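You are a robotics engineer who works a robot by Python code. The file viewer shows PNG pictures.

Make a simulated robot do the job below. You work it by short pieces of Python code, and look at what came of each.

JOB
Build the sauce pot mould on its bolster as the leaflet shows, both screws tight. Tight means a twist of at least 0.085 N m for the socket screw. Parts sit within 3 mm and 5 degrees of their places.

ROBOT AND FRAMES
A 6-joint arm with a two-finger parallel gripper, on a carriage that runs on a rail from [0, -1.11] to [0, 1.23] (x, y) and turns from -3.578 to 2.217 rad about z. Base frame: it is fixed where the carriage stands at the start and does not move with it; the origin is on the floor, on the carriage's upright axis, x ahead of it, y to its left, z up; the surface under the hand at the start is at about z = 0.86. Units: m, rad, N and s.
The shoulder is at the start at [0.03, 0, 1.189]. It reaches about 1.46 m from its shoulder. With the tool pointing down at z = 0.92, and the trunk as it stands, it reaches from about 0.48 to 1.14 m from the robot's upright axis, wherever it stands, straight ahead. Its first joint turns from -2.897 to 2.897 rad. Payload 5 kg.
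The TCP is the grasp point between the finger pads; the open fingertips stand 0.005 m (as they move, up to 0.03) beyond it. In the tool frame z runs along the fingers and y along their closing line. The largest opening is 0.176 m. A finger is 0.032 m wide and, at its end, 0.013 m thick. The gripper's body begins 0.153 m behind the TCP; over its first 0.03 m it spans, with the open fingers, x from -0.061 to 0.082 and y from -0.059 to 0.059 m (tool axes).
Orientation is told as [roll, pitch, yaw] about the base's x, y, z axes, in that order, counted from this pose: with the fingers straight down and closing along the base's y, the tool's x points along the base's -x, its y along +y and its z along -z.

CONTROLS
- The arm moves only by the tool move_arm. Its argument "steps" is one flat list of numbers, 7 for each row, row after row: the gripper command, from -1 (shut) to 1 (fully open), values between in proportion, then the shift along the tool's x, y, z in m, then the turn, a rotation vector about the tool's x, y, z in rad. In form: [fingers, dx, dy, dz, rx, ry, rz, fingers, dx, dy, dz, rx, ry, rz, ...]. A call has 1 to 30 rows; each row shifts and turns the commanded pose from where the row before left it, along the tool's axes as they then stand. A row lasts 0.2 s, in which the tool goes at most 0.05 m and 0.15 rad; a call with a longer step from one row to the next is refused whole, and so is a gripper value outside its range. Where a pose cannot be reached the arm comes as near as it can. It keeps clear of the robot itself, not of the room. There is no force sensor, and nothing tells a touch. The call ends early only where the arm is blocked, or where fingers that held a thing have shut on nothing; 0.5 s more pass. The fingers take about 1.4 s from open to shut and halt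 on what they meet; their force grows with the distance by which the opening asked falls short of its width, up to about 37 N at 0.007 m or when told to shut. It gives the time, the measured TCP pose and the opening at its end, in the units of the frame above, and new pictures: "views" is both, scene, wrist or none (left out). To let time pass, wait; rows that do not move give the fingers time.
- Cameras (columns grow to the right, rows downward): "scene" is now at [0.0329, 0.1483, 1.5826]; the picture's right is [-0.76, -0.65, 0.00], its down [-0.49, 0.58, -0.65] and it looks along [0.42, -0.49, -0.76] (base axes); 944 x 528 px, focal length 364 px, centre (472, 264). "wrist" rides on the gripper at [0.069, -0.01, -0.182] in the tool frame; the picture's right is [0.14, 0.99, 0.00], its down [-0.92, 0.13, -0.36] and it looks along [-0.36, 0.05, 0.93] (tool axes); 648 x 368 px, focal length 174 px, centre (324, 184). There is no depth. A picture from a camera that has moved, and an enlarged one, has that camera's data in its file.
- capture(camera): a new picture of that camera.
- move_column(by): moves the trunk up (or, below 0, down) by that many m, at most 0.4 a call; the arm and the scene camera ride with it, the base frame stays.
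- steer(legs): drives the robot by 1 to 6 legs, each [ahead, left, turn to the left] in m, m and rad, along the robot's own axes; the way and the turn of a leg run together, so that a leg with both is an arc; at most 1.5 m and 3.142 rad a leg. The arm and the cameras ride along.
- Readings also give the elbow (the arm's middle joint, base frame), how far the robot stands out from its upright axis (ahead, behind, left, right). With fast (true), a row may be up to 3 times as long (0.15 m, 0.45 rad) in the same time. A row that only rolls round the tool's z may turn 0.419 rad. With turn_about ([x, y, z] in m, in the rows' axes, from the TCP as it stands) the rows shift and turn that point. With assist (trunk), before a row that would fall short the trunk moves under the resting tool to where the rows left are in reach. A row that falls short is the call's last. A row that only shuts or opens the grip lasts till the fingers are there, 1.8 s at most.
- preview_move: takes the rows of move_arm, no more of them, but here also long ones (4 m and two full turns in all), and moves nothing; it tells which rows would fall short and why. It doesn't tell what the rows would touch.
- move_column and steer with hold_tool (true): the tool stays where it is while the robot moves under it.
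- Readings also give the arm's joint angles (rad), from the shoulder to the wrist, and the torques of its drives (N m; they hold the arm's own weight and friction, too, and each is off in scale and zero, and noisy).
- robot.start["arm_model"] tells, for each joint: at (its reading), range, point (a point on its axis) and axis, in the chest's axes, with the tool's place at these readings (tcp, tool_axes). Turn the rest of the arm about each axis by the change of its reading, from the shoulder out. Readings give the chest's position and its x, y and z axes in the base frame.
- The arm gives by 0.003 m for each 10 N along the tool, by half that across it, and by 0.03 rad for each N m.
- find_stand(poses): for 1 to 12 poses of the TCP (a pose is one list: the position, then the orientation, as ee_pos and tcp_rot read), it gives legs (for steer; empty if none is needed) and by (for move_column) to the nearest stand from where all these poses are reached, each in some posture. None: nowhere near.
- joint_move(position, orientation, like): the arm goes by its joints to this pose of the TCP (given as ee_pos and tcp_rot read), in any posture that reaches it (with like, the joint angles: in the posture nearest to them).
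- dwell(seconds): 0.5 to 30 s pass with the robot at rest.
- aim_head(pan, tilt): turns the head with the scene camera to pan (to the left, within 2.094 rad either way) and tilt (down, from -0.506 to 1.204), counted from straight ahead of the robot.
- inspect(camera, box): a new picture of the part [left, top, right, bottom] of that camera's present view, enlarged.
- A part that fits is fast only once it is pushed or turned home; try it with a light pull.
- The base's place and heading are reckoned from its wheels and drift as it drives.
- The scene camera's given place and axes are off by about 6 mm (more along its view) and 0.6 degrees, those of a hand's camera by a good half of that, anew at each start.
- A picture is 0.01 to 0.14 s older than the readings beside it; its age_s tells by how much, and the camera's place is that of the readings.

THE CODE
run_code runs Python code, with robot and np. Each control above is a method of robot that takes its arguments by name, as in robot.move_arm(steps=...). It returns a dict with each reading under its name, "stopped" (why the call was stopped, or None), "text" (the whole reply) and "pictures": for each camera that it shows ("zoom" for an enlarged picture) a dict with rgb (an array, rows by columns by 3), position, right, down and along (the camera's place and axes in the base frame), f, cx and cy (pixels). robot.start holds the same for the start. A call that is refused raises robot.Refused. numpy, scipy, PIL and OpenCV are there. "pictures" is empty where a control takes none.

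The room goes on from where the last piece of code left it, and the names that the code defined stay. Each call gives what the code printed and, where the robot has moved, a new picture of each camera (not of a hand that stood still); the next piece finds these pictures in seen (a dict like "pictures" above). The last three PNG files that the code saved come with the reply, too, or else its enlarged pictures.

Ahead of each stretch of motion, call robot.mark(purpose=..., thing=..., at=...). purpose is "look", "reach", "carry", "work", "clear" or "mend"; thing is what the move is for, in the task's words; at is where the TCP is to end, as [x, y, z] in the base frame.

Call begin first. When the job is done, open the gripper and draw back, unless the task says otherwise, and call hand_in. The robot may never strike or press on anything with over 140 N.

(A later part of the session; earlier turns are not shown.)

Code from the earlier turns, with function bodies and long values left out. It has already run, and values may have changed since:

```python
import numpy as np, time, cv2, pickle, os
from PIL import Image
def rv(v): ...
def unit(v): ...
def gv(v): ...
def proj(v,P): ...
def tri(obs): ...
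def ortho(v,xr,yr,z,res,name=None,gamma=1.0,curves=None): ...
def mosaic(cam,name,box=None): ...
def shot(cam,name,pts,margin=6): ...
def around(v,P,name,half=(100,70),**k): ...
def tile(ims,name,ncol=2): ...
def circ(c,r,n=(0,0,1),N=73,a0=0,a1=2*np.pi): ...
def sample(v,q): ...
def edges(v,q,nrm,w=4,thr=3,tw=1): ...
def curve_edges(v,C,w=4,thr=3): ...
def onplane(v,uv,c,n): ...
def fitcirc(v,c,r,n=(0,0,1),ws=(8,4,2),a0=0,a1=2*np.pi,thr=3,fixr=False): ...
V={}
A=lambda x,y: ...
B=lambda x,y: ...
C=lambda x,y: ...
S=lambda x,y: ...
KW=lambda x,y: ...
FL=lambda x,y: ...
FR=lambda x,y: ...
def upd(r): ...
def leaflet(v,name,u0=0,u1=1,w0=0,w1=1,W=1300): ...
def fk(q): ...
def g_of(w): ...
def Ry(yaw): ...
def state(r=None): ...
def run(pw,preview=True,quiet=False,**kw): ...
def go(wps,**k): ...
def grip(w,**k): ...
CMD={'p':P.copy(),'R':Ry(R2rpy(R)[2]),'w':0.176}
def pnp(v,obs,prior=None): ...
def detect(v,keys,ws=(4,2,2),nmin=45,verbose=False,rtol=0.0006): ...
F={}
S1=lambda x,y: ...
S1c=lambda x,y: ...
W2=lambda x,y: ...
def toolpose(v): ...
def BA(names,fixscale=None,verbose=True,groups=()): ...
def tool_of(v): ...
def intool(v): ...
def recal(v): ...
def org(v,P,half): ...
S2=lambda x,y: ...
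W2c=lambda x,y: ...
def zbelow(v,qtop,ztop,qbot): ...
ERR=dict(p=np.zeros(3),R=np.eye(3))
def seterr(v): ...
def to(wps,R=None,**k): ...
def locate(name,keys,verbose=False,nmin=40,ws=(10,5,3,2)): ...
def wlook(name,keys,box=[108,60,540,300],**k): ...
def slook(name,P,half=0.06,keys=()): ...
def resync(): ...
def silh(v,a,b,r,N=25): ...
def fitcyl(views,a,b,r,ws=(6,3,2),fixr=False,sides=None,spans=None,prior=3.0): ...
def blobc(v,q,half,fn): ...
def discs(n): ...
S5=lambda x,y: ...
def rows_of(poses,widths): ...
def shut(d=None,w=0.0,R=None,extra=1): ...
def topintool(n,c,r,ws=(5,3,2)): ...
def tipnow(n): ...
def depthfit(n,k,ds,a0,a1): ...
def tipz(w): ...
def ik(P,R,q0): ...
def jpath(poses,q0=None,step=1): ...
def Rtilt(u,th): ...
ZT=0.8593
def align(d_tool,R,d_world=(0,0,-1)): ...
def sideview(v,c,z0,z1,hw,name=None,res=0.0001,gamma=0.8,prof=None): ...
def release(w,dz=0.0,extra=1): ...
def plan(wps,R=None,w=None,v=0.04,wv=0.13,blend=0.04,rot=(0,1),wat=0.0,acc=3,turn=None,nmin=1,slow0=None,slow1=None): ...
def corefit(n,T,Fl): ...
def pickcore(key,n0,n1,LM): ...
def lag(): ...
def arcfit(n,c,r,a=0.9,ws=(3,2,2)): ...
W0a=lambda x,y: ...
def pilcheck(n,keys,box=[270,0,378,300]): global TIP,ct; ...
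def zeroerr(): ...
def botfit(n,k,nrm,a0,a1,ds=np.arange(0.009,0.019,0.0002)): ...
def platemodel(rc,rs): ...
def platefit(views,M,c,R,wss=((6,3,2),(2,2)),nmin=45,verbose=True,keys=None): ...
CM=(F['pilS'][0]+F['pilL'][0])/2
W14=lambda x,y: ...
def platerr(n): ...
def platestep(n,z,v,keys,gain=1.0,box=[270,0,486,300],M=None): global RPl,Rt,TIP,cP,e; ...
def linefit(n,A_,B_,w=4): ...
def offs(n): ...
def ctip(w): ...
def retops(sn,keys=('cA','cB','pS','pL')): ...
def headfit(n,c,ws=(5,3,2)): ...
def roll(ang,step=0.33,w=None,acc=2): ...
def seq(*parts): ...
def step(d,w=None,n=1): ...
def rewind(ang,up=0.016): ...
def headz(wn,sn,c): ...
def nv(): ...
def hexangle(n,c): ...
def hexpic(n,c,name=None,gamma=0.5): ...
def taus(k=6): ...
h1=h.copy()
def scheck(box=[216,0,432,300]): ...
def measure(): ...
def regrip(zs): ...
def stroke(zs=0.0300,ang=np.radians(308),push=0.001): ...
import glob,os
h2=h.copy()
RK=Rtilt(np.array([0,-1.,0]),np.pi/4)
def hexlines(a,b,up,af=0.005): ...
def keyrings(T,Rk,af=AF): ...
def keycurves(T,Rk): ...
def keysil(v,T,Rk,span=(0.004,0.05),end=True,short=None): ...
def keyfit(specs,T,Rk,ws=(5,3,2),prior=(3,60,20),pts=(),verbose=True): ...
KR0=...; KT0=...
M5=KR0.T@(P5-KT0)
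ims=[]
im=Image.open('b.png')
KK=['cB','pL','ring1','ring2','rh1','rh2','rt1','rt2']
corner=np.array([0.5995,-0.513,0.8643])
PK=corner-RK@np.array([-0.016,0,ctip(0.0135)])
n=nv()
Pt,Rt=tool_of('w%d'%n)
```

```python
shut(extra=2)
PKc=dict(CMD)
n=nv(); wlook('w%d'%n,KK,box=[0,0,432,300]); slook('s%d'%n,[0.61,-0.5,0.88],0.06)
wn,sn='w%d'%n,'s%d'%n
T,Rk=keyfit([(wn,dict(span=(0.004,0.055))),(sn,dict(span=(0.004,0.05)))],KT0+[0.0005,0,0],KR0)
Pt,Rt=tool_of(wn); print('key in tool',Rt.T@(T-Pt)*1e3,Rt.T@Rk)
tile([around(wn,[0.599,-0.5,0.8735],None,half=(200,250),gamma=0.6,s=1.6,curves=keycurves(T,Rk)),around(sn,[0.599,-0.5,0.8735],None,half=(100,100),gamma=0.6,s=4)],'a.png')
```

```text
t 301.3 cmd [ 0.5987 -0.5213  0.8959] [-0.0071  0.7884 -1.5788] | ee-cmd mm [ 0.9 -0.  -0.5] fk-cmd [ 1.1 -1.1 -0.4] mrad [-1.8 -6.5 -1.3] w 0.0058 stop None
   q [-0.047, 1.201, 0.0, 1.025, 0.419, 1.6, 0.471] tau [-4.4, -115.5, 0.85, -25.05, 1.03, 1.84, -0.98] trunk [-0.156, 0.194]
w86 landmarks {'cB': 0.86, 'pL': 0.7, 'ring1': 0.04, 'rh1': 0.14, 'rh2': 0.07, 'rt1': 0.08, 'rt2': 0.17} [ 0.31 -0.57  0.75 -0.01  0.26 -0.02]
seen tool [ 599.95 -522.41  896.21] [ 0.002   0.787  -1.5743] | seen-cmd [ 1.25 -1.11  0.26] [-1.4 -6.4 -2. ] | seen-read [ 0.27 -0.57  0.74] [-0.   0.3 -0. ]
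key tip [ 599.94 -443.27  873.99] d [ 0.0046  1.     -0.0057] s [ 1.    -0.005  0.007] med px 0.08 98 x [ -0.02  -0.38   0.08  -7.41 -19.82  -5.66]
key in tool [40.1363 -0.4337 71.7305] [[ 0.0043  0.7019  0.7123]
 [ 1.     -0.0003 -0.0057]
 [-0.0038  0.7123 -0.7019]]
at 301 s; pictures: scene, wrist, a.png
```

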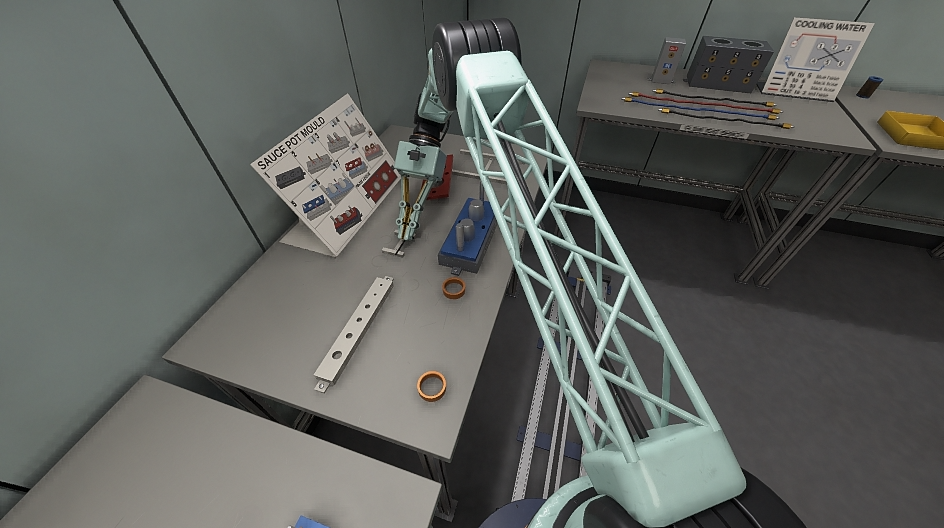

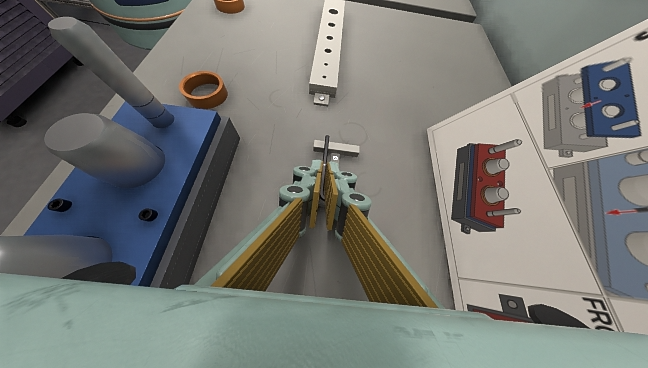

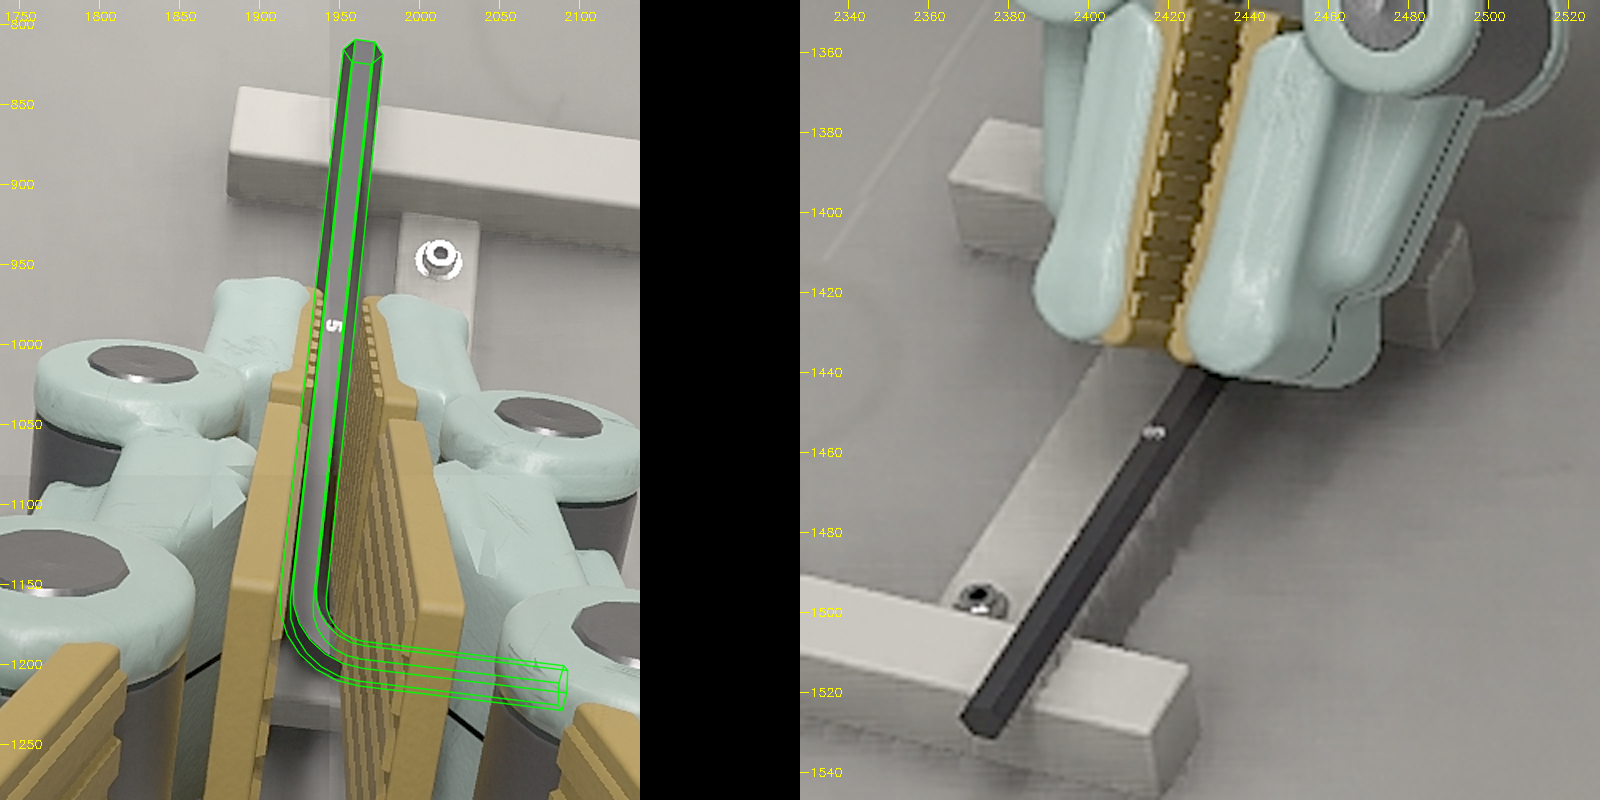

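```python
KT=Rt.T@(T-Pt); KR=Rt.T@Rk; PKtrue=(Pt.copy(),Rt.copy())
ZH=0.9174
ims=[]
for hh in (h1,h2):
    for v in ('w83','w84','w86','s84'):
        im=ortho(v,[hh[0]-0.007,hh[0]+0.007],[hh[1]-0.007,hh[1]+0.007],ZH,0.000035,gamma=1.0)
        im=(255*np.clip(im/70.,0,1)**0.8).astype(np.uint8); ims.append(im)
tile(ims,'a.png',4)
```

```text
at 301 s; pictures: a.png
```

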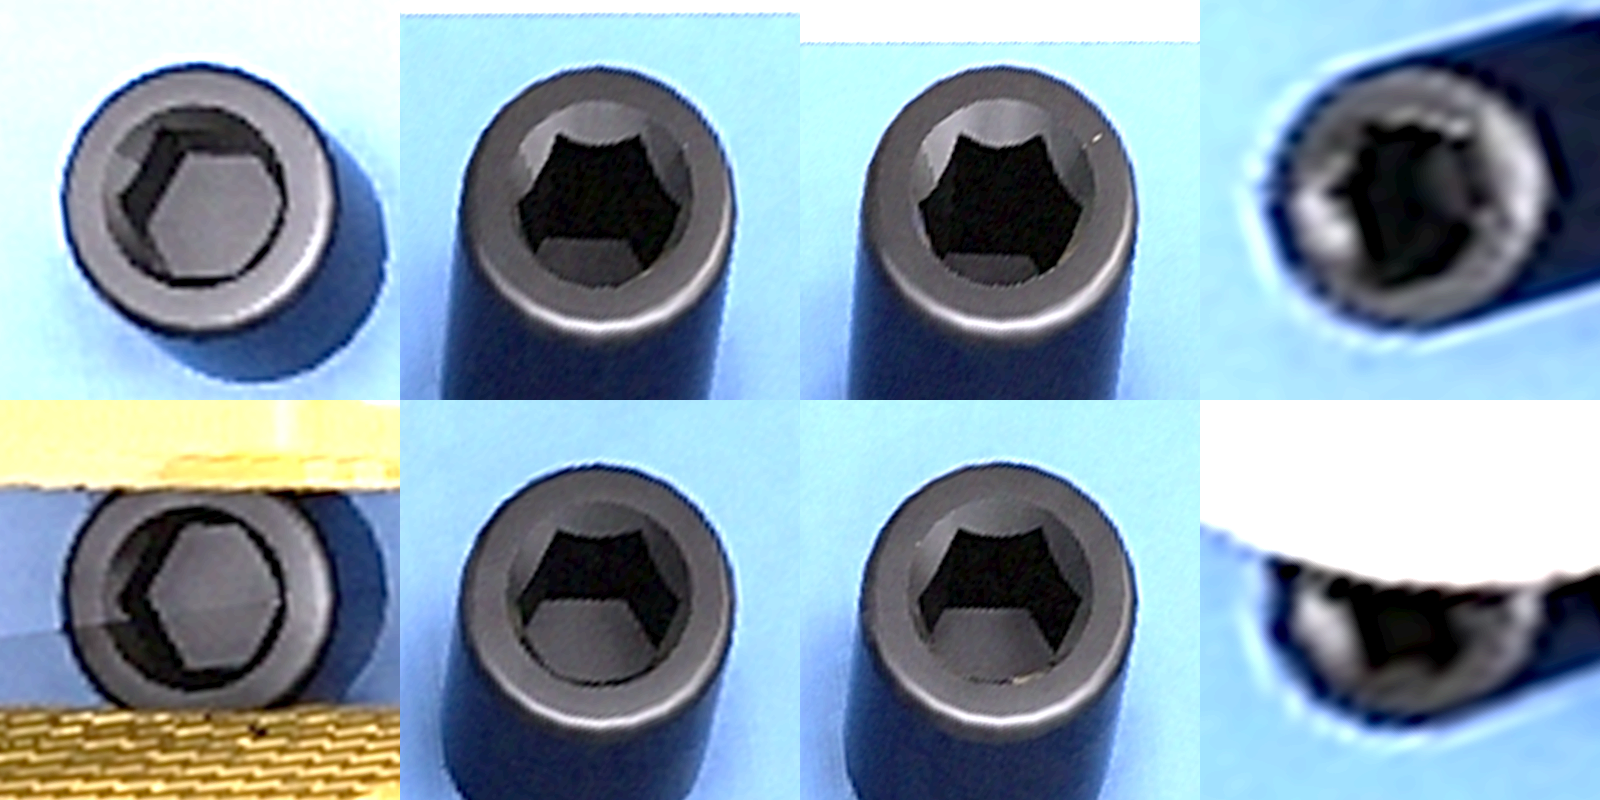

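```python
def keyR(az_s):
    s=np.array([np.cos(np.radians(az_s)),np.sin(np.radians(az_s)),0]); d=np.array([0,0,-1.]); return np.array([s,d,np.cross(s,d)]).T
def keypose(tip,az_s):
    R=keyR(az_s)@KR.T; return np.array(tip)-R@KT,R
def handpts(w=0.006):
    pts=[]
    for z,hy in ((0.028,0.014),(0,0.016),(-0.017,0.031),(-0.04,0.031),(-0.067,0.033),(-0.11,0.05)):
        pts+=[[x,s*(w/2+hy),z] for x in (-0.017,0.017) for s in (-1,0,1)]
    for z in (-0.153,-0.2,-0.25): pts+=[[x,y,z] for x in (-0.061,0,0.095) for y in (-0.06,0,0.06)]
    return np.array(pts)
OBST=[(CM[:2]+[0,0.098],0.010,0.9943),(CM[:2]-[0,0.098],0.007,0.9943),(CM[:2]+[0,0.044],0.02,0.9583),(CM[:2]-[0,0.044],0.02,0.9583)]
def clear(poses,pts):
    out=[]
    for P,R in poses:
        X=P+pts@R.T; d=[np.hypot(np.maximum(0,np.linalg.norm(X[:,:2]-c,axis=1)-r),np.maximum(0,X[:,2]-z)).min() for c,r,z in OBST]
        d.append(((0.758+(X[:,2]-ZT)*0.583-X[:,0])*0.864).min()); d.append(X[:,2].min()-ZT); out.append(d)
    return np.array(out)
kp=keyrings(KT,KR).mean(1); kp=np.vstack([kp,KT-np.outer([0.02,0.04],KR[:,1])])
Ph,Rh=keypose([h1[0],h1[1],ZH+0.010],148)
ERR.update(p=np.array([0.001,-0.0003,-0.0003]),R=rv(np.array([-0.002,-0.005,0.001])))
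wps=[CMD['p']+[0,0,0.09],[0.52,-0.555,1.065],np.r_[Ph[:2],1.075]-ERR['p'],Ph-ERR['p']]
pw=plan(wps,R=ERR['R'].T@Rh,v=0.028,wv=0.14,rot=(0.1,0.82),slow0=(0.012,0.005),slow1=(0.01,0.008),blend=0.05)
print(len(pw[0]),Ph); Q=jpath(pw[0],step=3)
print(np.round(clear(pw[0],handpts()).min(0),3),np.round(clear(pw[0],kp).min(0),3))
print(np.round([P+R@KT for P,R in pw[0]][::2],3))
```

```text
30 [ 0.3788 -0.5986  1.0067]
[ 0.599 -0.521  0.898] [-0.05  1.2   0.    1.03  0.42  1.61  0.48]
[ 0.599 -0.521  0.917] [-0.05  1.18  0.    1.03  0.42  1.62  0.48]
[ 0.594 -0.523  0.972] [-0.05  1.09  0.    1.08  0.4   1.6   0.23]
[ 0.574 -0.532  1.009] [-0.03  1.    0.    1.18  0.38  1.53 -0.19]
[ 0.55  -0.542  1.035] [ 0.01  0.93  0.    1.26  0.4   1.45 -0.62]
[ 0.522 -0.553  1.055] [ 0.06  0.87  0.    1.34  0.43  1.39 -1.08]
[ 0.49  -0.564  1.066] [ 0.12  0.84  0.    1.4   0.49  1.37 -1.55]
[ 0.452 -0.576  1.07 ] [ 0.19  0.84  0.    1.42  0.54  1.39 -2.03]
[ 0.402 -0.591  1.069] [ 0.27  0.86  0.    1.42  0.56  1.46 -2.51]
[ 0.378 -0.598  1.018] [ 0.29  0.91  0.    1.43  0.55  1.41 -2.57]
[0.079 0.047 0.048 0.024 0.126 0.007] [0.056 0.097 0.034 0.037 0.118 0.016]
[[ 0.598 -0.442  0.876]
 [ 0.598 -0.442  0.886]
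 [ 0.598 -0.442  0.913]
 [ 0.583 -0.447  0.945]
 [ 0.563 -0.456  0.965]
 [ 0.541 -0.469  0.976]
 [ 0.522 -0.484  0.985]
 [ 0.504 -0.499  0.99 ]
 [ 0.487 -0.515  0.993]
 [ 0.471 -0.53   0.994]
 [ 0.455 -0.545  0.992]
 [ 0.437 -0.558  0.992]
 [ 0.413 -0.572  0.99 ]
 [ 0.39  -0.58   0.952]
 [ 0.389 -0.58   0.931]]
at 301 s; pictures: none, as the robot has not moved
```

```python
robot.mark(purpose='carry',thing='hex key',at=[float(x) for x in Ph-[0,0,0.013]])
run(pw)
def klook(hh,keys=('cA','cB','pL','ring1','ring2','rh1','rh2','rt1','rt2'),skeys=('cA','cB','pL','pS','ring1','ring2','rh1','rh2','rt1','rt2'),verbose=False):
    global wn,sn,Pt,Rt
    n=nv(); wn,sn='w%d'%n,'s%d'%n
    wlook(wn,list(keys),box=[108,0,540,240],verbose=verbose); mosaic('scene',sn,[300,150,600,410]); locate(sn,list(skeys)); Pt,Rt=tool_of(wn)
def kshow(T,Rk,hh,curves=True):
    cv=(keycurves(T,Rk)+[circ([hh[0],hh[1],ZH],0.00475)]) if curves else None
    c=np.array([hh[0],hh[1],ZH])
    tile([around(wn,0.5*(T+c)+[0,0,0.003],None,half=(50,55),gamma=0.5,s=7),around(wn,T+[0,0,0.035],None,half=(120,240),gamma=0.6,s=1.6,curves=cv),around(sn,T+[0,0,0.04],None,half=(110,130),gamma=0.6,s=3,curves=cv)],'a.png',3)
    im=np.array(Image.open('a.png')); keep=im.sum((0,2))>0; Image.fromarray(im[:,keep]).save('a.png')
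klook(h1,verbose=True)
kshow(Pt+Rt@KT,Rt@KR,h1)
```

```text
t 307.8 cmd [ 0.3778 -0.5983  1.007 ] [ 0.0079 -0.7771  1.    ] | ee-cmd mm [-1.   0.7  0.1] fk-cmd [ 0.  -0.4 -0.5] mrad [-2.3 -1.4 -0.4] w 0.0058 stop None
   q [0.295, 0.923, 0.0, 1.433, 0.55, 1.401, -2.581] tau [-3.8, -100.1, 1.02, -22.98, 1.0, 1.84, -0.93] trunk [-0.156, 0.194]
   cA [0. 0. 0.] d 32.0 0.18 46 True
   cB [ 0.45 -0.35  0.  ] d 32.29 0.29 8 False
   pL [1.98 2.03 0.  ] d 11.04 0.31 15 False
   ring1 [-0.03 -1.07  0.  ] d 57.7 0.24 37 False
   ring2 [ 0.12 -2.97  0.  ] d 57.42 0.22 64 True
   rh1 [-48.08   5.44   0.  ] d 101.83 0.43 8 False
   rh2 [ 3.6  -0.63  0.  ] d 13.11 0.33 19 False
   rt1 [-19.25   8.58   0.  ] d 35.94 0.38 18 False
   rt2 [-0.65  4.33  0.  ] d 14.37 0.35 25 False
w87 landmarks {'cA': 0.03, 'ring2': 0.07} [-0.21 -1.08 -0.13  1.08  0.29  0.01]
seen tool [ 377.06 -599.14 1006.81] [ 0.0058 -0.7773  1.0012] | seen-cmd [-0.71 -0.89 -0.15] [-0.6 -1.4 -0.3] | seen-read [-0.23 -1.    0.01] [1.1 0.3 0. ]
s87 landmarks {'cA': 0.1, 'cB': 0.03, 'pL': 0.04, 'pS': 0.08, 'ring1': 0.03, 'ring2': 0.08, 'rh1': 0.01, 'rh2': 0.02, 'rt1': 0.05, 'rt2': 0.06} [ 0.03 -0.18 -0.1   0.01 -0.   -0.02]
at 308 s; pictures: scene, wrist, a.png
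```

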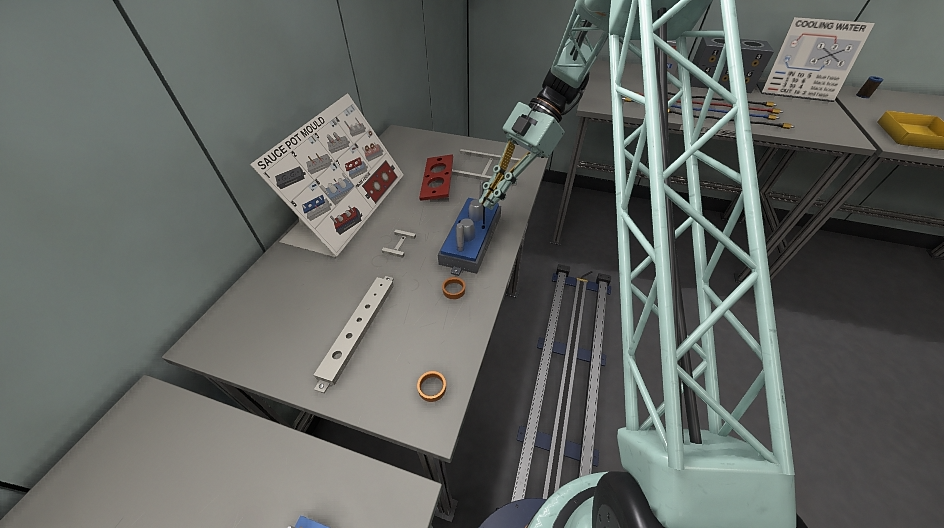

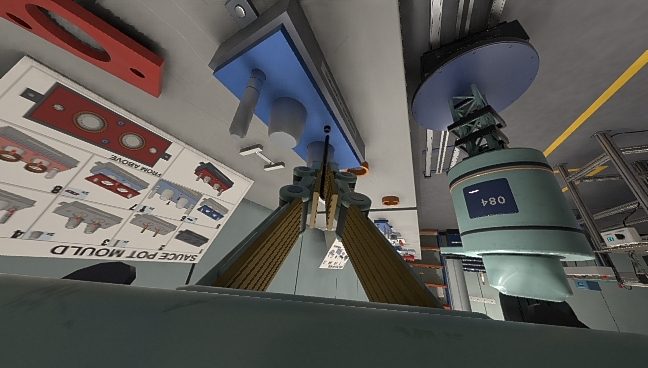

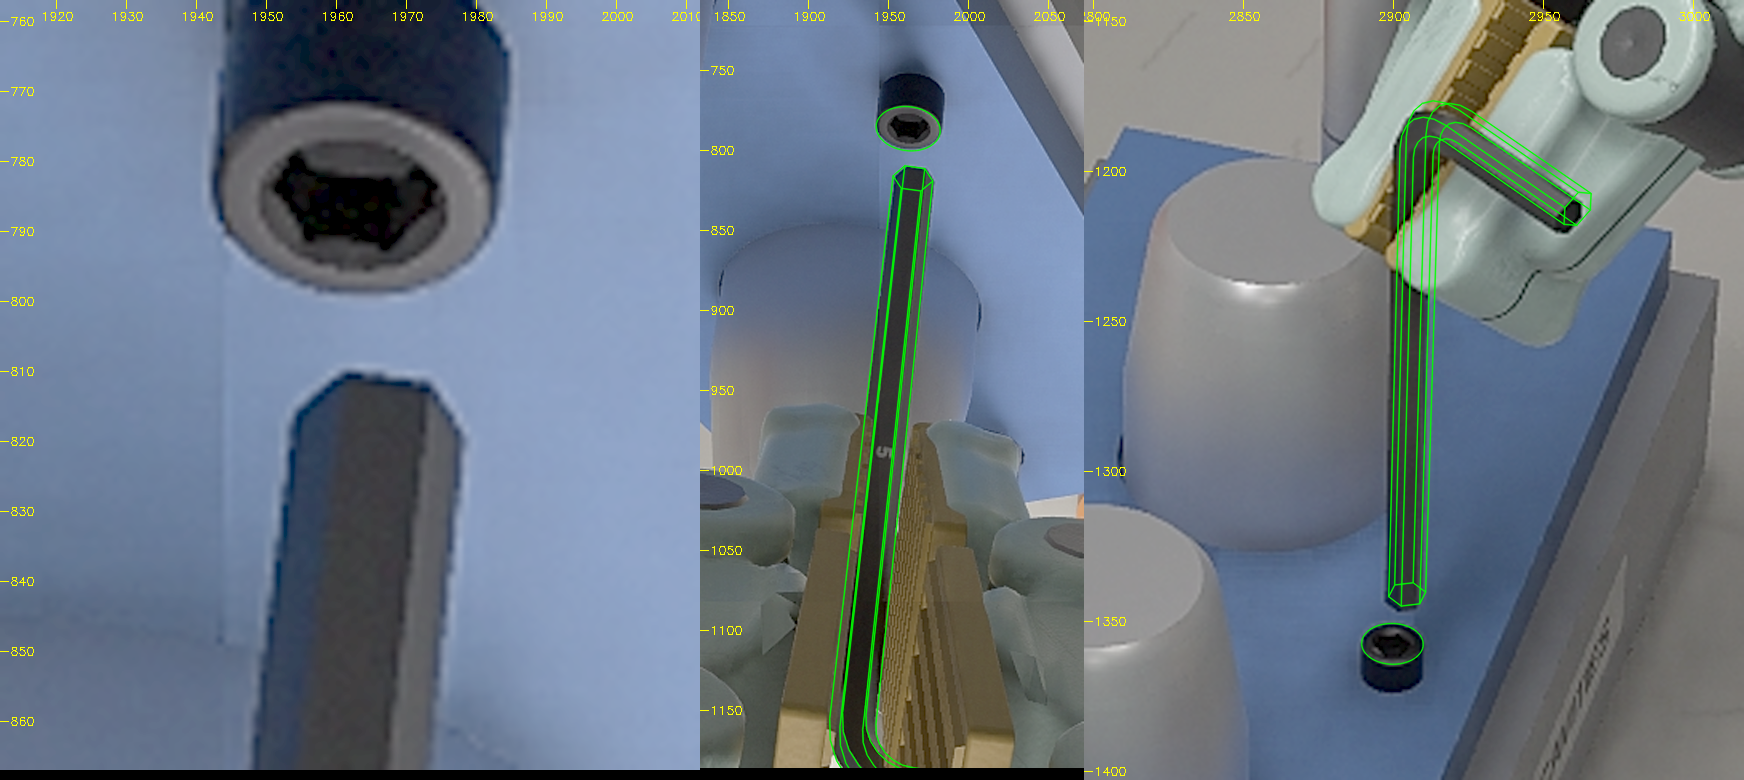

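```python
def headobs(v,hh,z=ZH,r=0.00475):
    """outline of the head's top on the far side + chamfer ring"""
    c=np.array([hh[0],hh[1],z]); a=np.arctan2(*(c-gv(v)['p'])[[1,0]])
    o=fitcirc(v,c-[0,0,0.0003],r,a0=a-1.45,a1=a+1.45,ws=(4,2,2)); 
    o2=fitcirc(v,np.r_[o[0][:2],z],0.00325,ws=(2,1.5,1.5),thr=1.5)
    print(v,'outer',np.round((o[0]-c)*1e3,2),round(o[1]*2e3,2),o[3],'chamfer',np.round((o2[0]-c)*1e3,2),round(o2[1]*2e3,2),o2[3]); return proj(v,o2[0])
obs=[(v,headobs(v,h1)) for v in ('w83','w84','w86','s84','s87')]
P,r=tri(obs); print(P*1e3,np.round(np.array(r)*1e3,2)); F['H1']=[P,0.00325]
obs=[(v,headobs(v,h2)) for v in ('w83','w84','w86')]
P,r=tri(obs); print(P*1e3,np.round(np.array(r)*1e3,2)); F['H2']=[P,0.00325]
mosaic('wrist',wn,[0,0,216,120]); recal(V[wn])
o=detect(wn,['cA','pS','ring2','rS','rA','rs1','rs2'],ws=(6,4,2,2),nmin=30,verbose=True); o['H1']=headobs(wn,h1); print(pnp(wn,o,(0.8,1.2))); seterr(wn); Pt,Rt=tool_of(wn)
T,Rk=keyfit([(wn,dict(span=(0.004,0.045))),(sn,dict(span=(0.004,0.05),short=(0.1,0.85)))],Pt+Rt@KT,Rt@KR)
print('key in tool',Rt.T@(T-Pt)*1e3,KT*1e3,(Rt.T@Rk)[:,1],KR[:,1]); print('tip-head',(T-F['H1'][0])*1e3,'az',np.degrees(np.arctan2(Rk[1,0],Rk[0,0])))
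kshow(T,Rk,h1)
```

```text
w83 outer [-0.05 -0.13 -0.3 ] 9.73 73 chamfer [-0.09 -0.17  0.  ] 6.5 73
w84 outer [-0.21  0.02 -0.3 ] 9.59 73 chamfer [-0.2   0.01  0.  ] 6.51 57
w86 outer [-0.33  0.08 -0.3 ] 9.54 73 chamfer [-0.27  0.07  0.  ] 6.51 55
s84 outer [ 0.05 -0.32 -0.3 ] 9.46 73 chamfer [ 0.08 -0.67  0.  ] 8.3 43
s87 outer [ 0.08 -0.38 -0.3 ] 9.29 73 chamfer [ 0.2  -1.32  0.  ] 7.03 43
[ 390.8143 -580.5084  917.8823] [0.11 0.21 0.24 0.13 0.46]
w83 outer [-0.06 -0.26 -0.3 ] 9.52 57 chamfer [-0.04 -0.18  0.  ] 6.5 70
w84 outer [-0.16 -0.01 -0.3 ] 9.66 73 chamfer [-0.18 -0.03  0.  ] 6.53 66
w86 outer [-0.24  0.03 -0.3 ] 9.67 73 chamfer [-0.3   0.01  0.  ] 6.53 60
[ 458.703  -580.4554  917.6676] [0.03 0.05 0.04]
   cA [0.28 0.98 0.  ] d 32.1 0.18 46 True
   pS [0.59 1.07 0.  ] d 8.05 0.17 39 True
   ring2 [-3.33 -1.8   0.  ] d 51.41 0.43 29 False
   rS [ 1.46  0.25 -0.27] d 14.84 0.33 73 True
   rA [ 1.57 -0.04 -0.28] d 59.2 0.33 73 True
   rs1 [ 2.05 -0.33 -0.35] d 15.88 0.34 67 True
w87 outer [ 0.12  0.8  -0.3 ] 9.73 73 chamfer [0.12 0.83 0.  ] 6.43 71
(array([ 0.3696, -0.8469, -0.8202,  2.7986,  0.1521,  0.2779]), {'cA': 0.32, 'pS': 0.15, 'rS': 0.4, 'rA': 0.17, 'rs1': 0.15, 'H1': 0.79})
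seen tool [ 377.6  -598.74 1006.39] [ 0.0069 -0.7788  1.0007] | seen-cmd [-0.16 -0.49 -0.57] [ 1.1 -1.5 -0. ] | seen-read [ 0.32 -0.6  -0.41] [2.8 0.2 0.3]
key tip [ 389.13 -580.18  927.05] d [-0.0114 -0.0026 -0.9999] s [-0.838  0.546  0.008] med px 0.14 118 x [ 0.26  0.1  -0.03  9.07 17.89 -3.62]
key in tool [40.1849 -0.1765 71.8188] [40.1363 -0.4337 71.7305] [0.7083 0.0033 0.7059] [ 0.7019 -0.0003  0.7123]
tip-head [-1.6889  0.3312  9.1643] az 146.91515531524865
at 308 s; pictures: a.png
```

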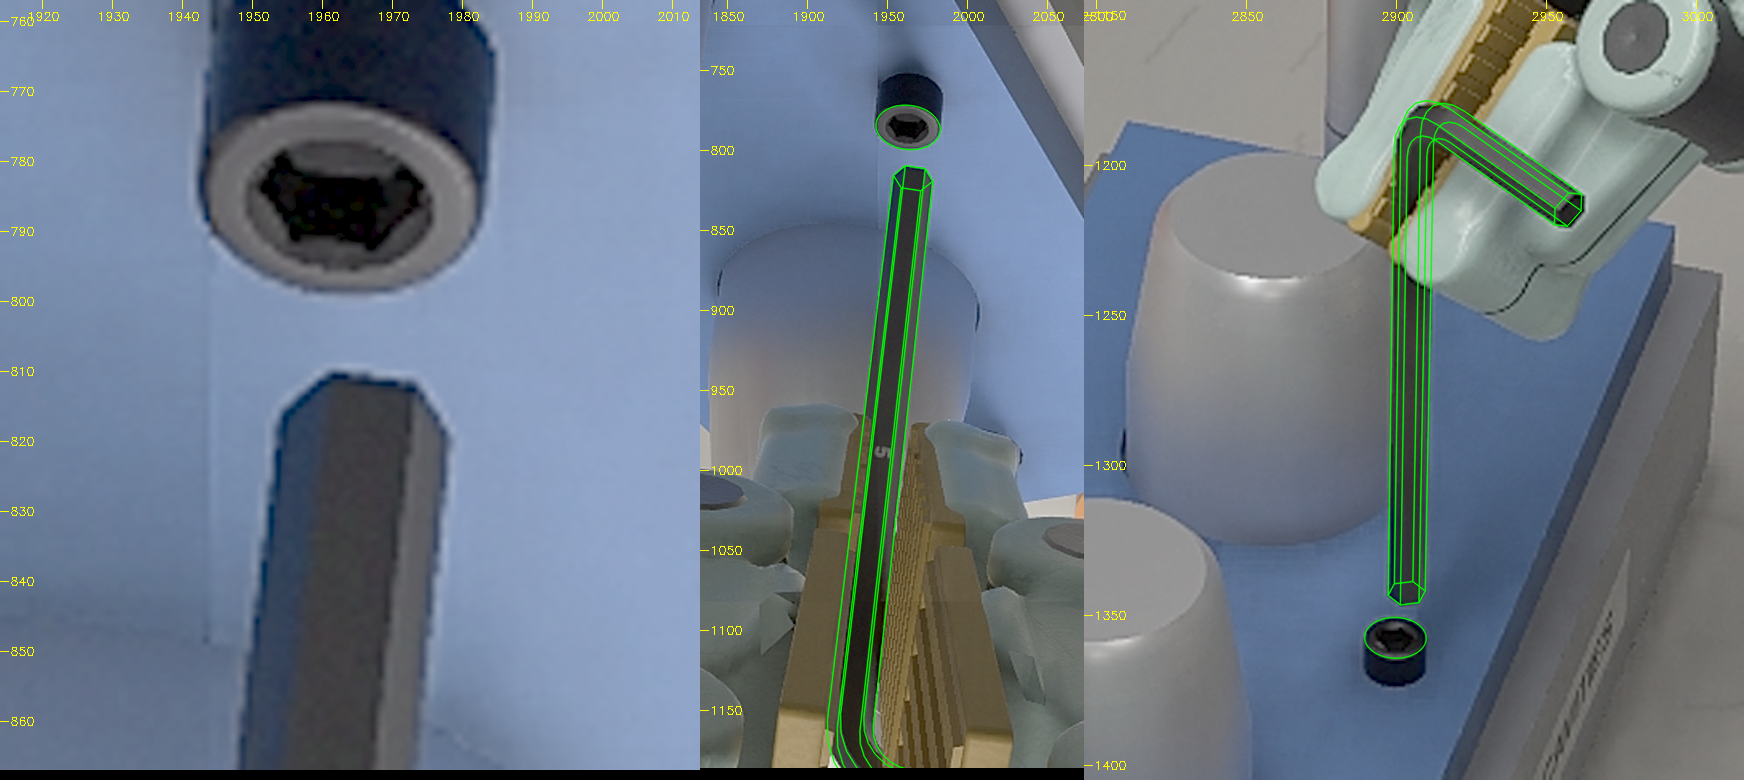

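```python
ZH=0.91765
def headc(v,hh,arc=1.45,verbose=True):
    c=np.array([hh[0],hh[1],ZH]); a=np.arctan2(*(c-gv(v)['p'])[[1,0]])
    o=fitcirc(v,c-[0,0,0.0003],0.00475,a0=a-arc,a1=a+arc,ws=(4,2,2),fixr=True); out=np.r_[o[0][:2],ZH]
    if gv(v)['cam']=='wrist':
        o2=fitcirc(v,out,0.00325,ws=(2,1.5,1.5),thr=1.5)
        if verbose: print('  outer',np.round((out-c)*1e3,2),o[3],'chamfer',np.round((o2[0]-c)*1e3,2),round(o2[1]*2e3,2),o2[3])
        if o2[3]>60 and abs(o2[1]-0.00325)<0.00012: out=0.5*(out+o2[0])
    elif verbose: print('  scene outer',np.round((out-c)*1e3,2),o[3])
    return out
obs=[(v,proj(v,headc(v,h1))) for v in ('w83','w84','w86','s84','s87','w87')]
P,r=tri(obs); print(P*1e3,np.round(np.array(r)*1e3,2))
H1=np.array([0.3907,-0.5805,ZH]); H2=np.array([0.4587,-0.5805,ZH])
for v in (wn,sn): V[v]['p']=V[v]['p']+(H1-headc(v,H1))
Pt,Rt=tool_of(wn)
T,Rk=keyfit([(wn,dict(span=(0.004,0.045))),(sn,dict(span=(0.004,0.05),short=(0.1,0.85)))],T,Rk)
print('key in tool',Rt.T@(T-Pt)*1e3,(Rt.T@Rk)[:,1]); print('tip-head',(T-H1)*1e3,'az',np.degrees(np.arctan2(Rk[1,0],Rk[0,0])))
im=ortho(wn,[H1[0]-0.007,H1[0]+0.007],[H1[1]-0.007,H1[1]+0.007],ZH-0.0003,0.000025,'b.png',gamma=0.5,curves=[np.array([H1+[0,0,-0.0003]+0.0029*np.array([np.cos(a),np.sin(a),0]) for a in np.radians(148+60*np.arange(7))])])
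```

```text
outer [-0.07 -0.15  0.  ] 73 chamfer [-0.01 -0.09  0.  ] 6.49 73
  outer [ 0.03 -0.01  0.  ] 73 chamfer [ 0.09 -0.02  0.  ] 6.5 57
  outer [-0.01  0.05  0.  ] 73 chamfer [0.06 0.04 0.  ] 6.5 55
  scene outer [-0.03 -0.02  0.  ] 73
  scene outer [-0.04  0.02  0.  ] 73
  outer [ 0.12 -0.04  0.  ] 73 chamfer [ 0.06 -0.13  0.  ] 6.42 71
[ 390.7518 -580.4172  917.6485] [0.09 0.03 0.08 0.03 0.05 0.1 ]
  outer [0.17 0.08 0.  ] 73 chamfer [ 0.11 -0.01  0.  ] 6.42 71
  scene outer [0.01 0.14 0.  ] 73
key tip [ 389.02 -580.17  927.04] d [-0.0119 -0.0032 -0.9999] s [-0.842  0.54   0.008] med px 0.1 118 x [ 0.09  0.01  0.05  0.77 -6.95 -0.05]
key in tool [40.1518 -0.18   71.8659] [0.7089 0.0034 0.7053]
tip-head [-1.6801  0.3344  9.3863] az 147.31314826159033
at 308 s; pictures: b.png
```

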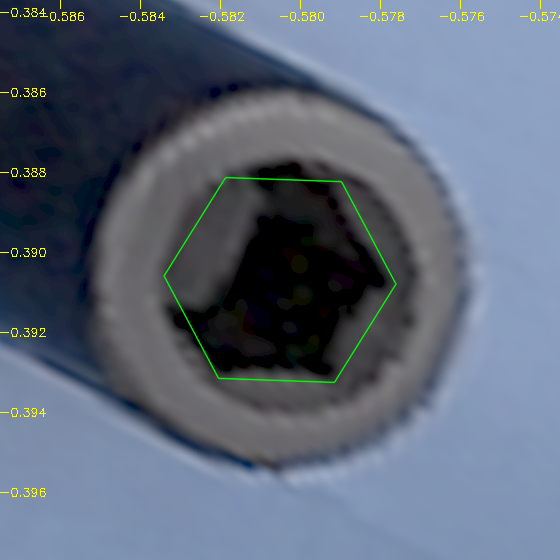

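```python
KT=Rt.T@(T-Pt); KR=Rt.T@Rk
def kmeas(H,wkeys=('cA','pS','rS','rA','rs1'),scene=True,short=(0.1,0.85),end=True,span=(0.004,0.045),sspan=(0.004,0.05),show=True,prior=(3,60,60),roll=0.0,arc=1.45,head=True):
    global wn,sn,Pt,Rt,T,Rk,KT,KR
    n=nv(); wn,sn='w%d'%n,'s%d'%n
    mosaic('wrist',wn,[0,0,432,240]); mosaic('scene',sn,[300,150,600,410]); 
    locate(sn,['cA','cB','pL','pS','ring1','ring2','rh1','rh2','rt1','rt2'])
    o=detect(wn,list(wkeys),ws=(6,4,2,2),nmin=35); print(pnp(wn,o,(0.8,1.2)) if o else 'no landmarks')
    if head: V[wn]['p']=V[wn]['p']+(H-headc(wn,H,arc=arc))
    seterr(wn); Pt,Rt=tool_of(wn)
    T,Rk=keyfit([(wn,dict(span=span,end=end)),(sn,dict(span=sspan,short=short,end=end and scene))],Pt+Rt@KT,Rt@KR@rv(np.array([0,roll,0])),prior=prior)
    KT=Rt.T@(T-Pt); KR=Rt.T@Rk
    print('key in tool',np.round(KT*1e3,2),KR[:,1],'roll',round(np.degrees(np.arctan2(KR[:,0]@unit([1,0,-1]),KR[1,0])),1)); print('tip-head',np.round((T-H)*1e3,2),'az',round(np.degrees(np.arctan2(Rk[1,0],Rk[0,0])),1))
    if show: kshow(T,Rk,H)
e=T-H1
p=CMD['p']-np.r_[e[:2],0]
go([p+[0,0,-0.003],p+[0,0,0.0018-e[2]]],v=0.003,acc=2,blend=0.002)
kmeas(H1,head=False,end=False,prior=(0.3,30,30))
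```

```text
t 309.1 cmd [ 0.3794 -0.5986  0.9994] [ 0.0079 -0.7771  1.    ] | ee-cmd mm [ 0.4  1.  -1.7] fk-cmd [ 0.2 -0.4  0. ] mrad [-1.2 -8.3 -1.2] w 0.0058 stop None
   q [0.295, 0.932, 0.0, 1.433, 0.557, 1.395, -2.59] tau [-3.85, -103.53, 1.12, -23.24, 1.13, 1.69, -0.95] trunk [-0.156, 0.194]
s88 landmarks {'cA': 0.02, 'cB': 0.05, 'pL': 0.04, 'pS': 0.02, 'ring1': 0.02, 'ring2': 0.03, 'rh1': 0.04, 'rh2': 0.01, 'rt1': 0.05, 'rt2': 0.05} [ 0.03 -0.04  0.   -0.04 -0.    0.02]
(array([-0.5084, -0.8621, -0.1309,  0.2605,  0.505 ,  0.7289]), {'cA': 0.11, 'pS': 0.09, 'rS': 0.32, 'rA': 0.18, 'rs1': 0.05})
seen tool [ 379.09 -599.07  998.41] [-0.0015 -0.7806  1.0067] | seen-cmd [-0.36 -0.48 -0.96] [-0.6 -7.6  0.1] | seen-read [-0.66 -0.78 -0.13] [0.3 0.5 0.7]
key tip [ 391.18 -580.52  918.79] d [-0.0044 -0.0033 -1.    ] s [-0.844  0.536  0.002] med px 0.08 104 x [-0.01  0.31 -0.09 -2.08 -4.77  0.32]
key in tool [40.3  -0.19 72.15] [0.7074 0.003  0.7068] roll -0.0
tip-head [ 0.48 -0.02  1.14] az 147.6
at 309 s; pictures: scene, wrist, a.png
```

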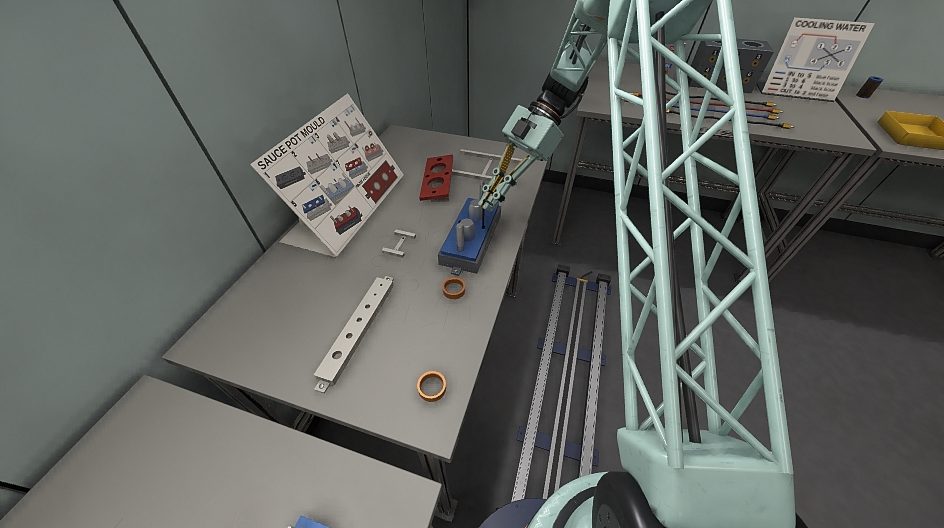

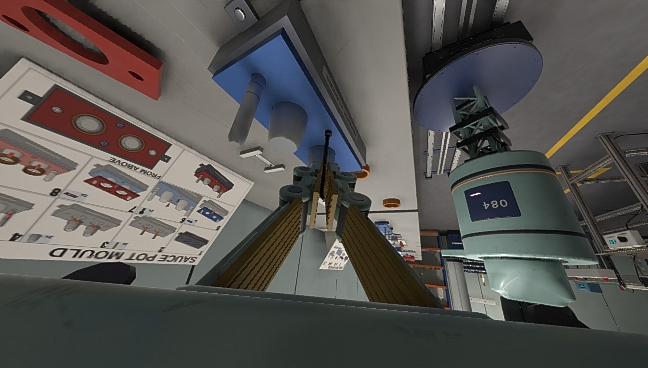

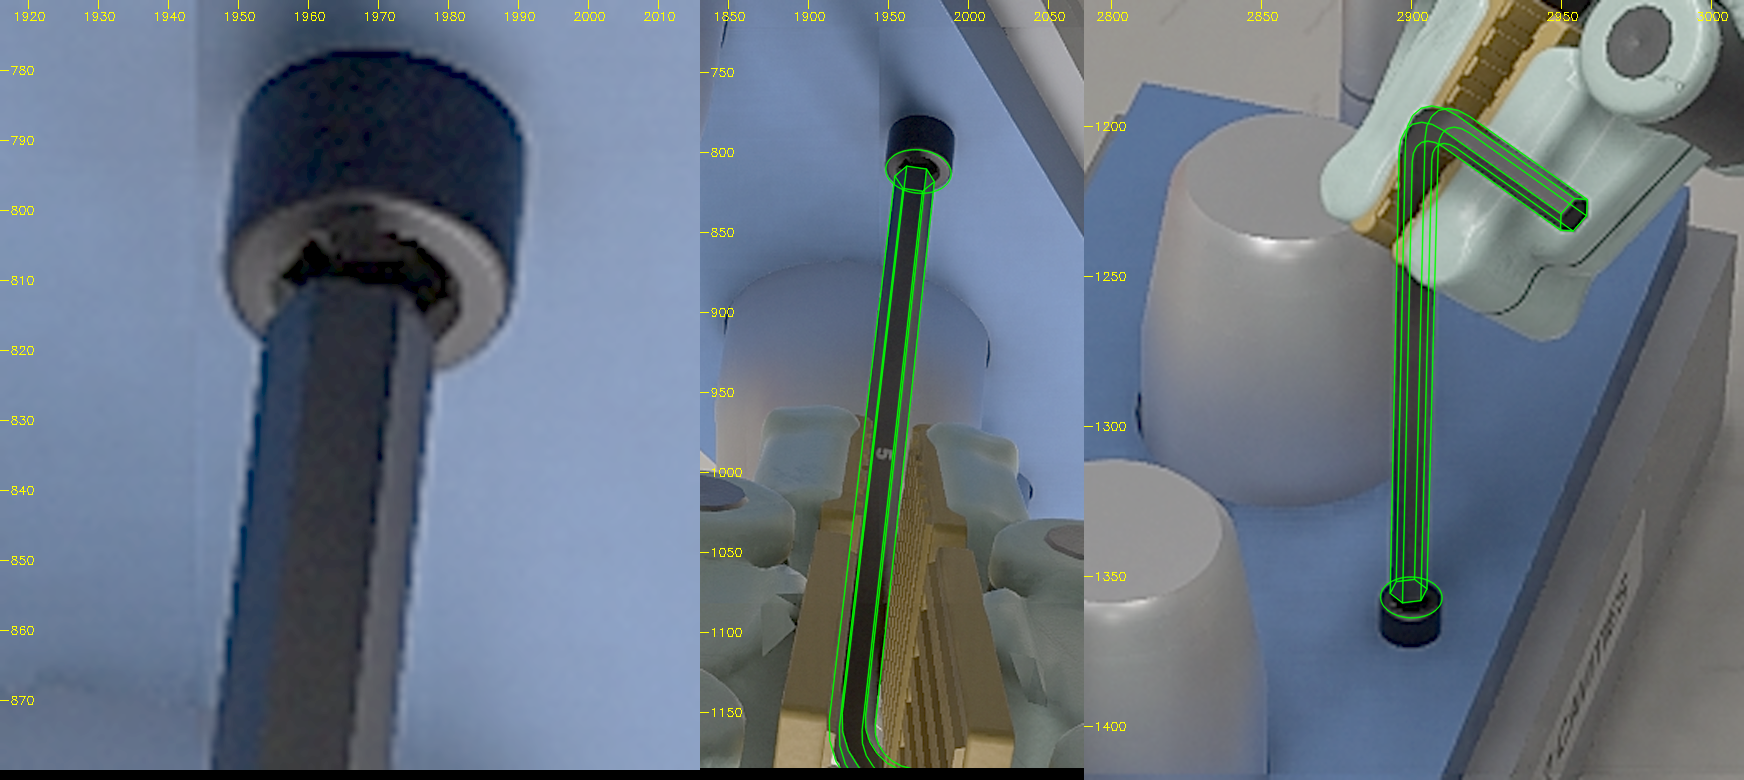

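```python
def five(v,T_=None,Rk_=None):
    vt=intool(v); q0=proj(vt,KT+KR@M5); x0,y0=int(q0[0])-5,int(q0[1])-12
    im=vt['img'][y0:y0+24,x0:x0+11].astype(float).min(2); w=np.clip(im-np.median(im,axis=0)-12,0,None)
    return np.array([x0+0.5+(w.sum(0)@np.arange(11))/w.sum(),y0+0.5+(w.sum(1)@np.arange(24))/w.sum()]),q0
KT=np.array([0.04015,-0.00018,0.07185])
print([five(v) for v in ('w86','w87','w88')])
p=CMD['p']+[-0.00042,0,0]
robot.mark(purpose='carry',thing='hex key',at=[float(x) for x in p+[0,0,-0.0045]])
run(([(p+[0,0,-z],CMD['R']) for z in (0.0005,0.0014,0.0025,0.0036,0.0045)],[0.0]*5))
kmeas(H1,head=False,end=False,span=(0.008,0.045),sspan=(0.008,0.05),prior=(0.5,0.05,0.5,30,60,30)); print(five(wn))
```

```text
[(array([1946.8936,  988.593 ]), array([1946.068 ,  989.4646])), (array([1947.5494,  988.6711]), array([1946.068 ,  989.4646])), (array([1947.5558,  988.7316]), array([1946.068 ,  989.4646]))]
t 310.4 cmd [ 0.379  -0.5986  0.9949] [ 0.0079 -0.7771  1.    ] | ee-cmd mm [-0.  -0.2  0. ] fk-cmd [ 0.4  0.  -0.8] mrad [-1.4 -8.  -0.6] w 0.0058 stop None
   q [0.295, 0.937, 0.0, 1.435, 0.557, 1.389, -2.594] tau [-3.86, -102.56, 0.3, -22.97, 1.31, 1.67, -0.98] trunk [-0.156, 0.194]
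s89 landmarks {'cA': 0.0, 'cB': 0.04, 'pL': 0.06, 'pS': 0.09, 'ring1': 0.02, 'ring2': 0.0, 'rh1': 0.03, 'rh2': 0.01, 'rt1': 0.05, 'rt2': 0.05} [ 0.01  0.06  0.01  0.    0.   -0.  ]
(array([-0.4839, -0.4694, -0.0786, -0.0021,  0.558 ,  0.4983]), {'cA': 0.06, 'pS': 0.06, 'rS': 0.32, 'rA': 0.19})
seen tool [ 378.59 -599.12  994.34] [-0.0015 -0.7801  1.007 ] | seen-cmd [-0.43 -0.53 -0.54] [-1.  -7.3  0.3] | seen-read [-0.6  -0.43 -0.13] [-0.   0.6  0.5]
key tip [ 390.69 -580.62  915.01] d [-0.0049 -0.0072 -1.    ] s [-0.843  0.537  0.   ] med px 0.1 104 x [-0.04  0.01 -0.11  3.    1.78  1.67]
key in tool [40.08 -0.22 71.94] [0.7095 0.0014 0.7047] roll -0.1
tip-head [-0.01 -0.12 -2.64] az 147.5
(array([1947.6457,  988.7182]), array([1946.1452,  990.0468]))
at 310 s; pictures: scene, wrist, a.png
```

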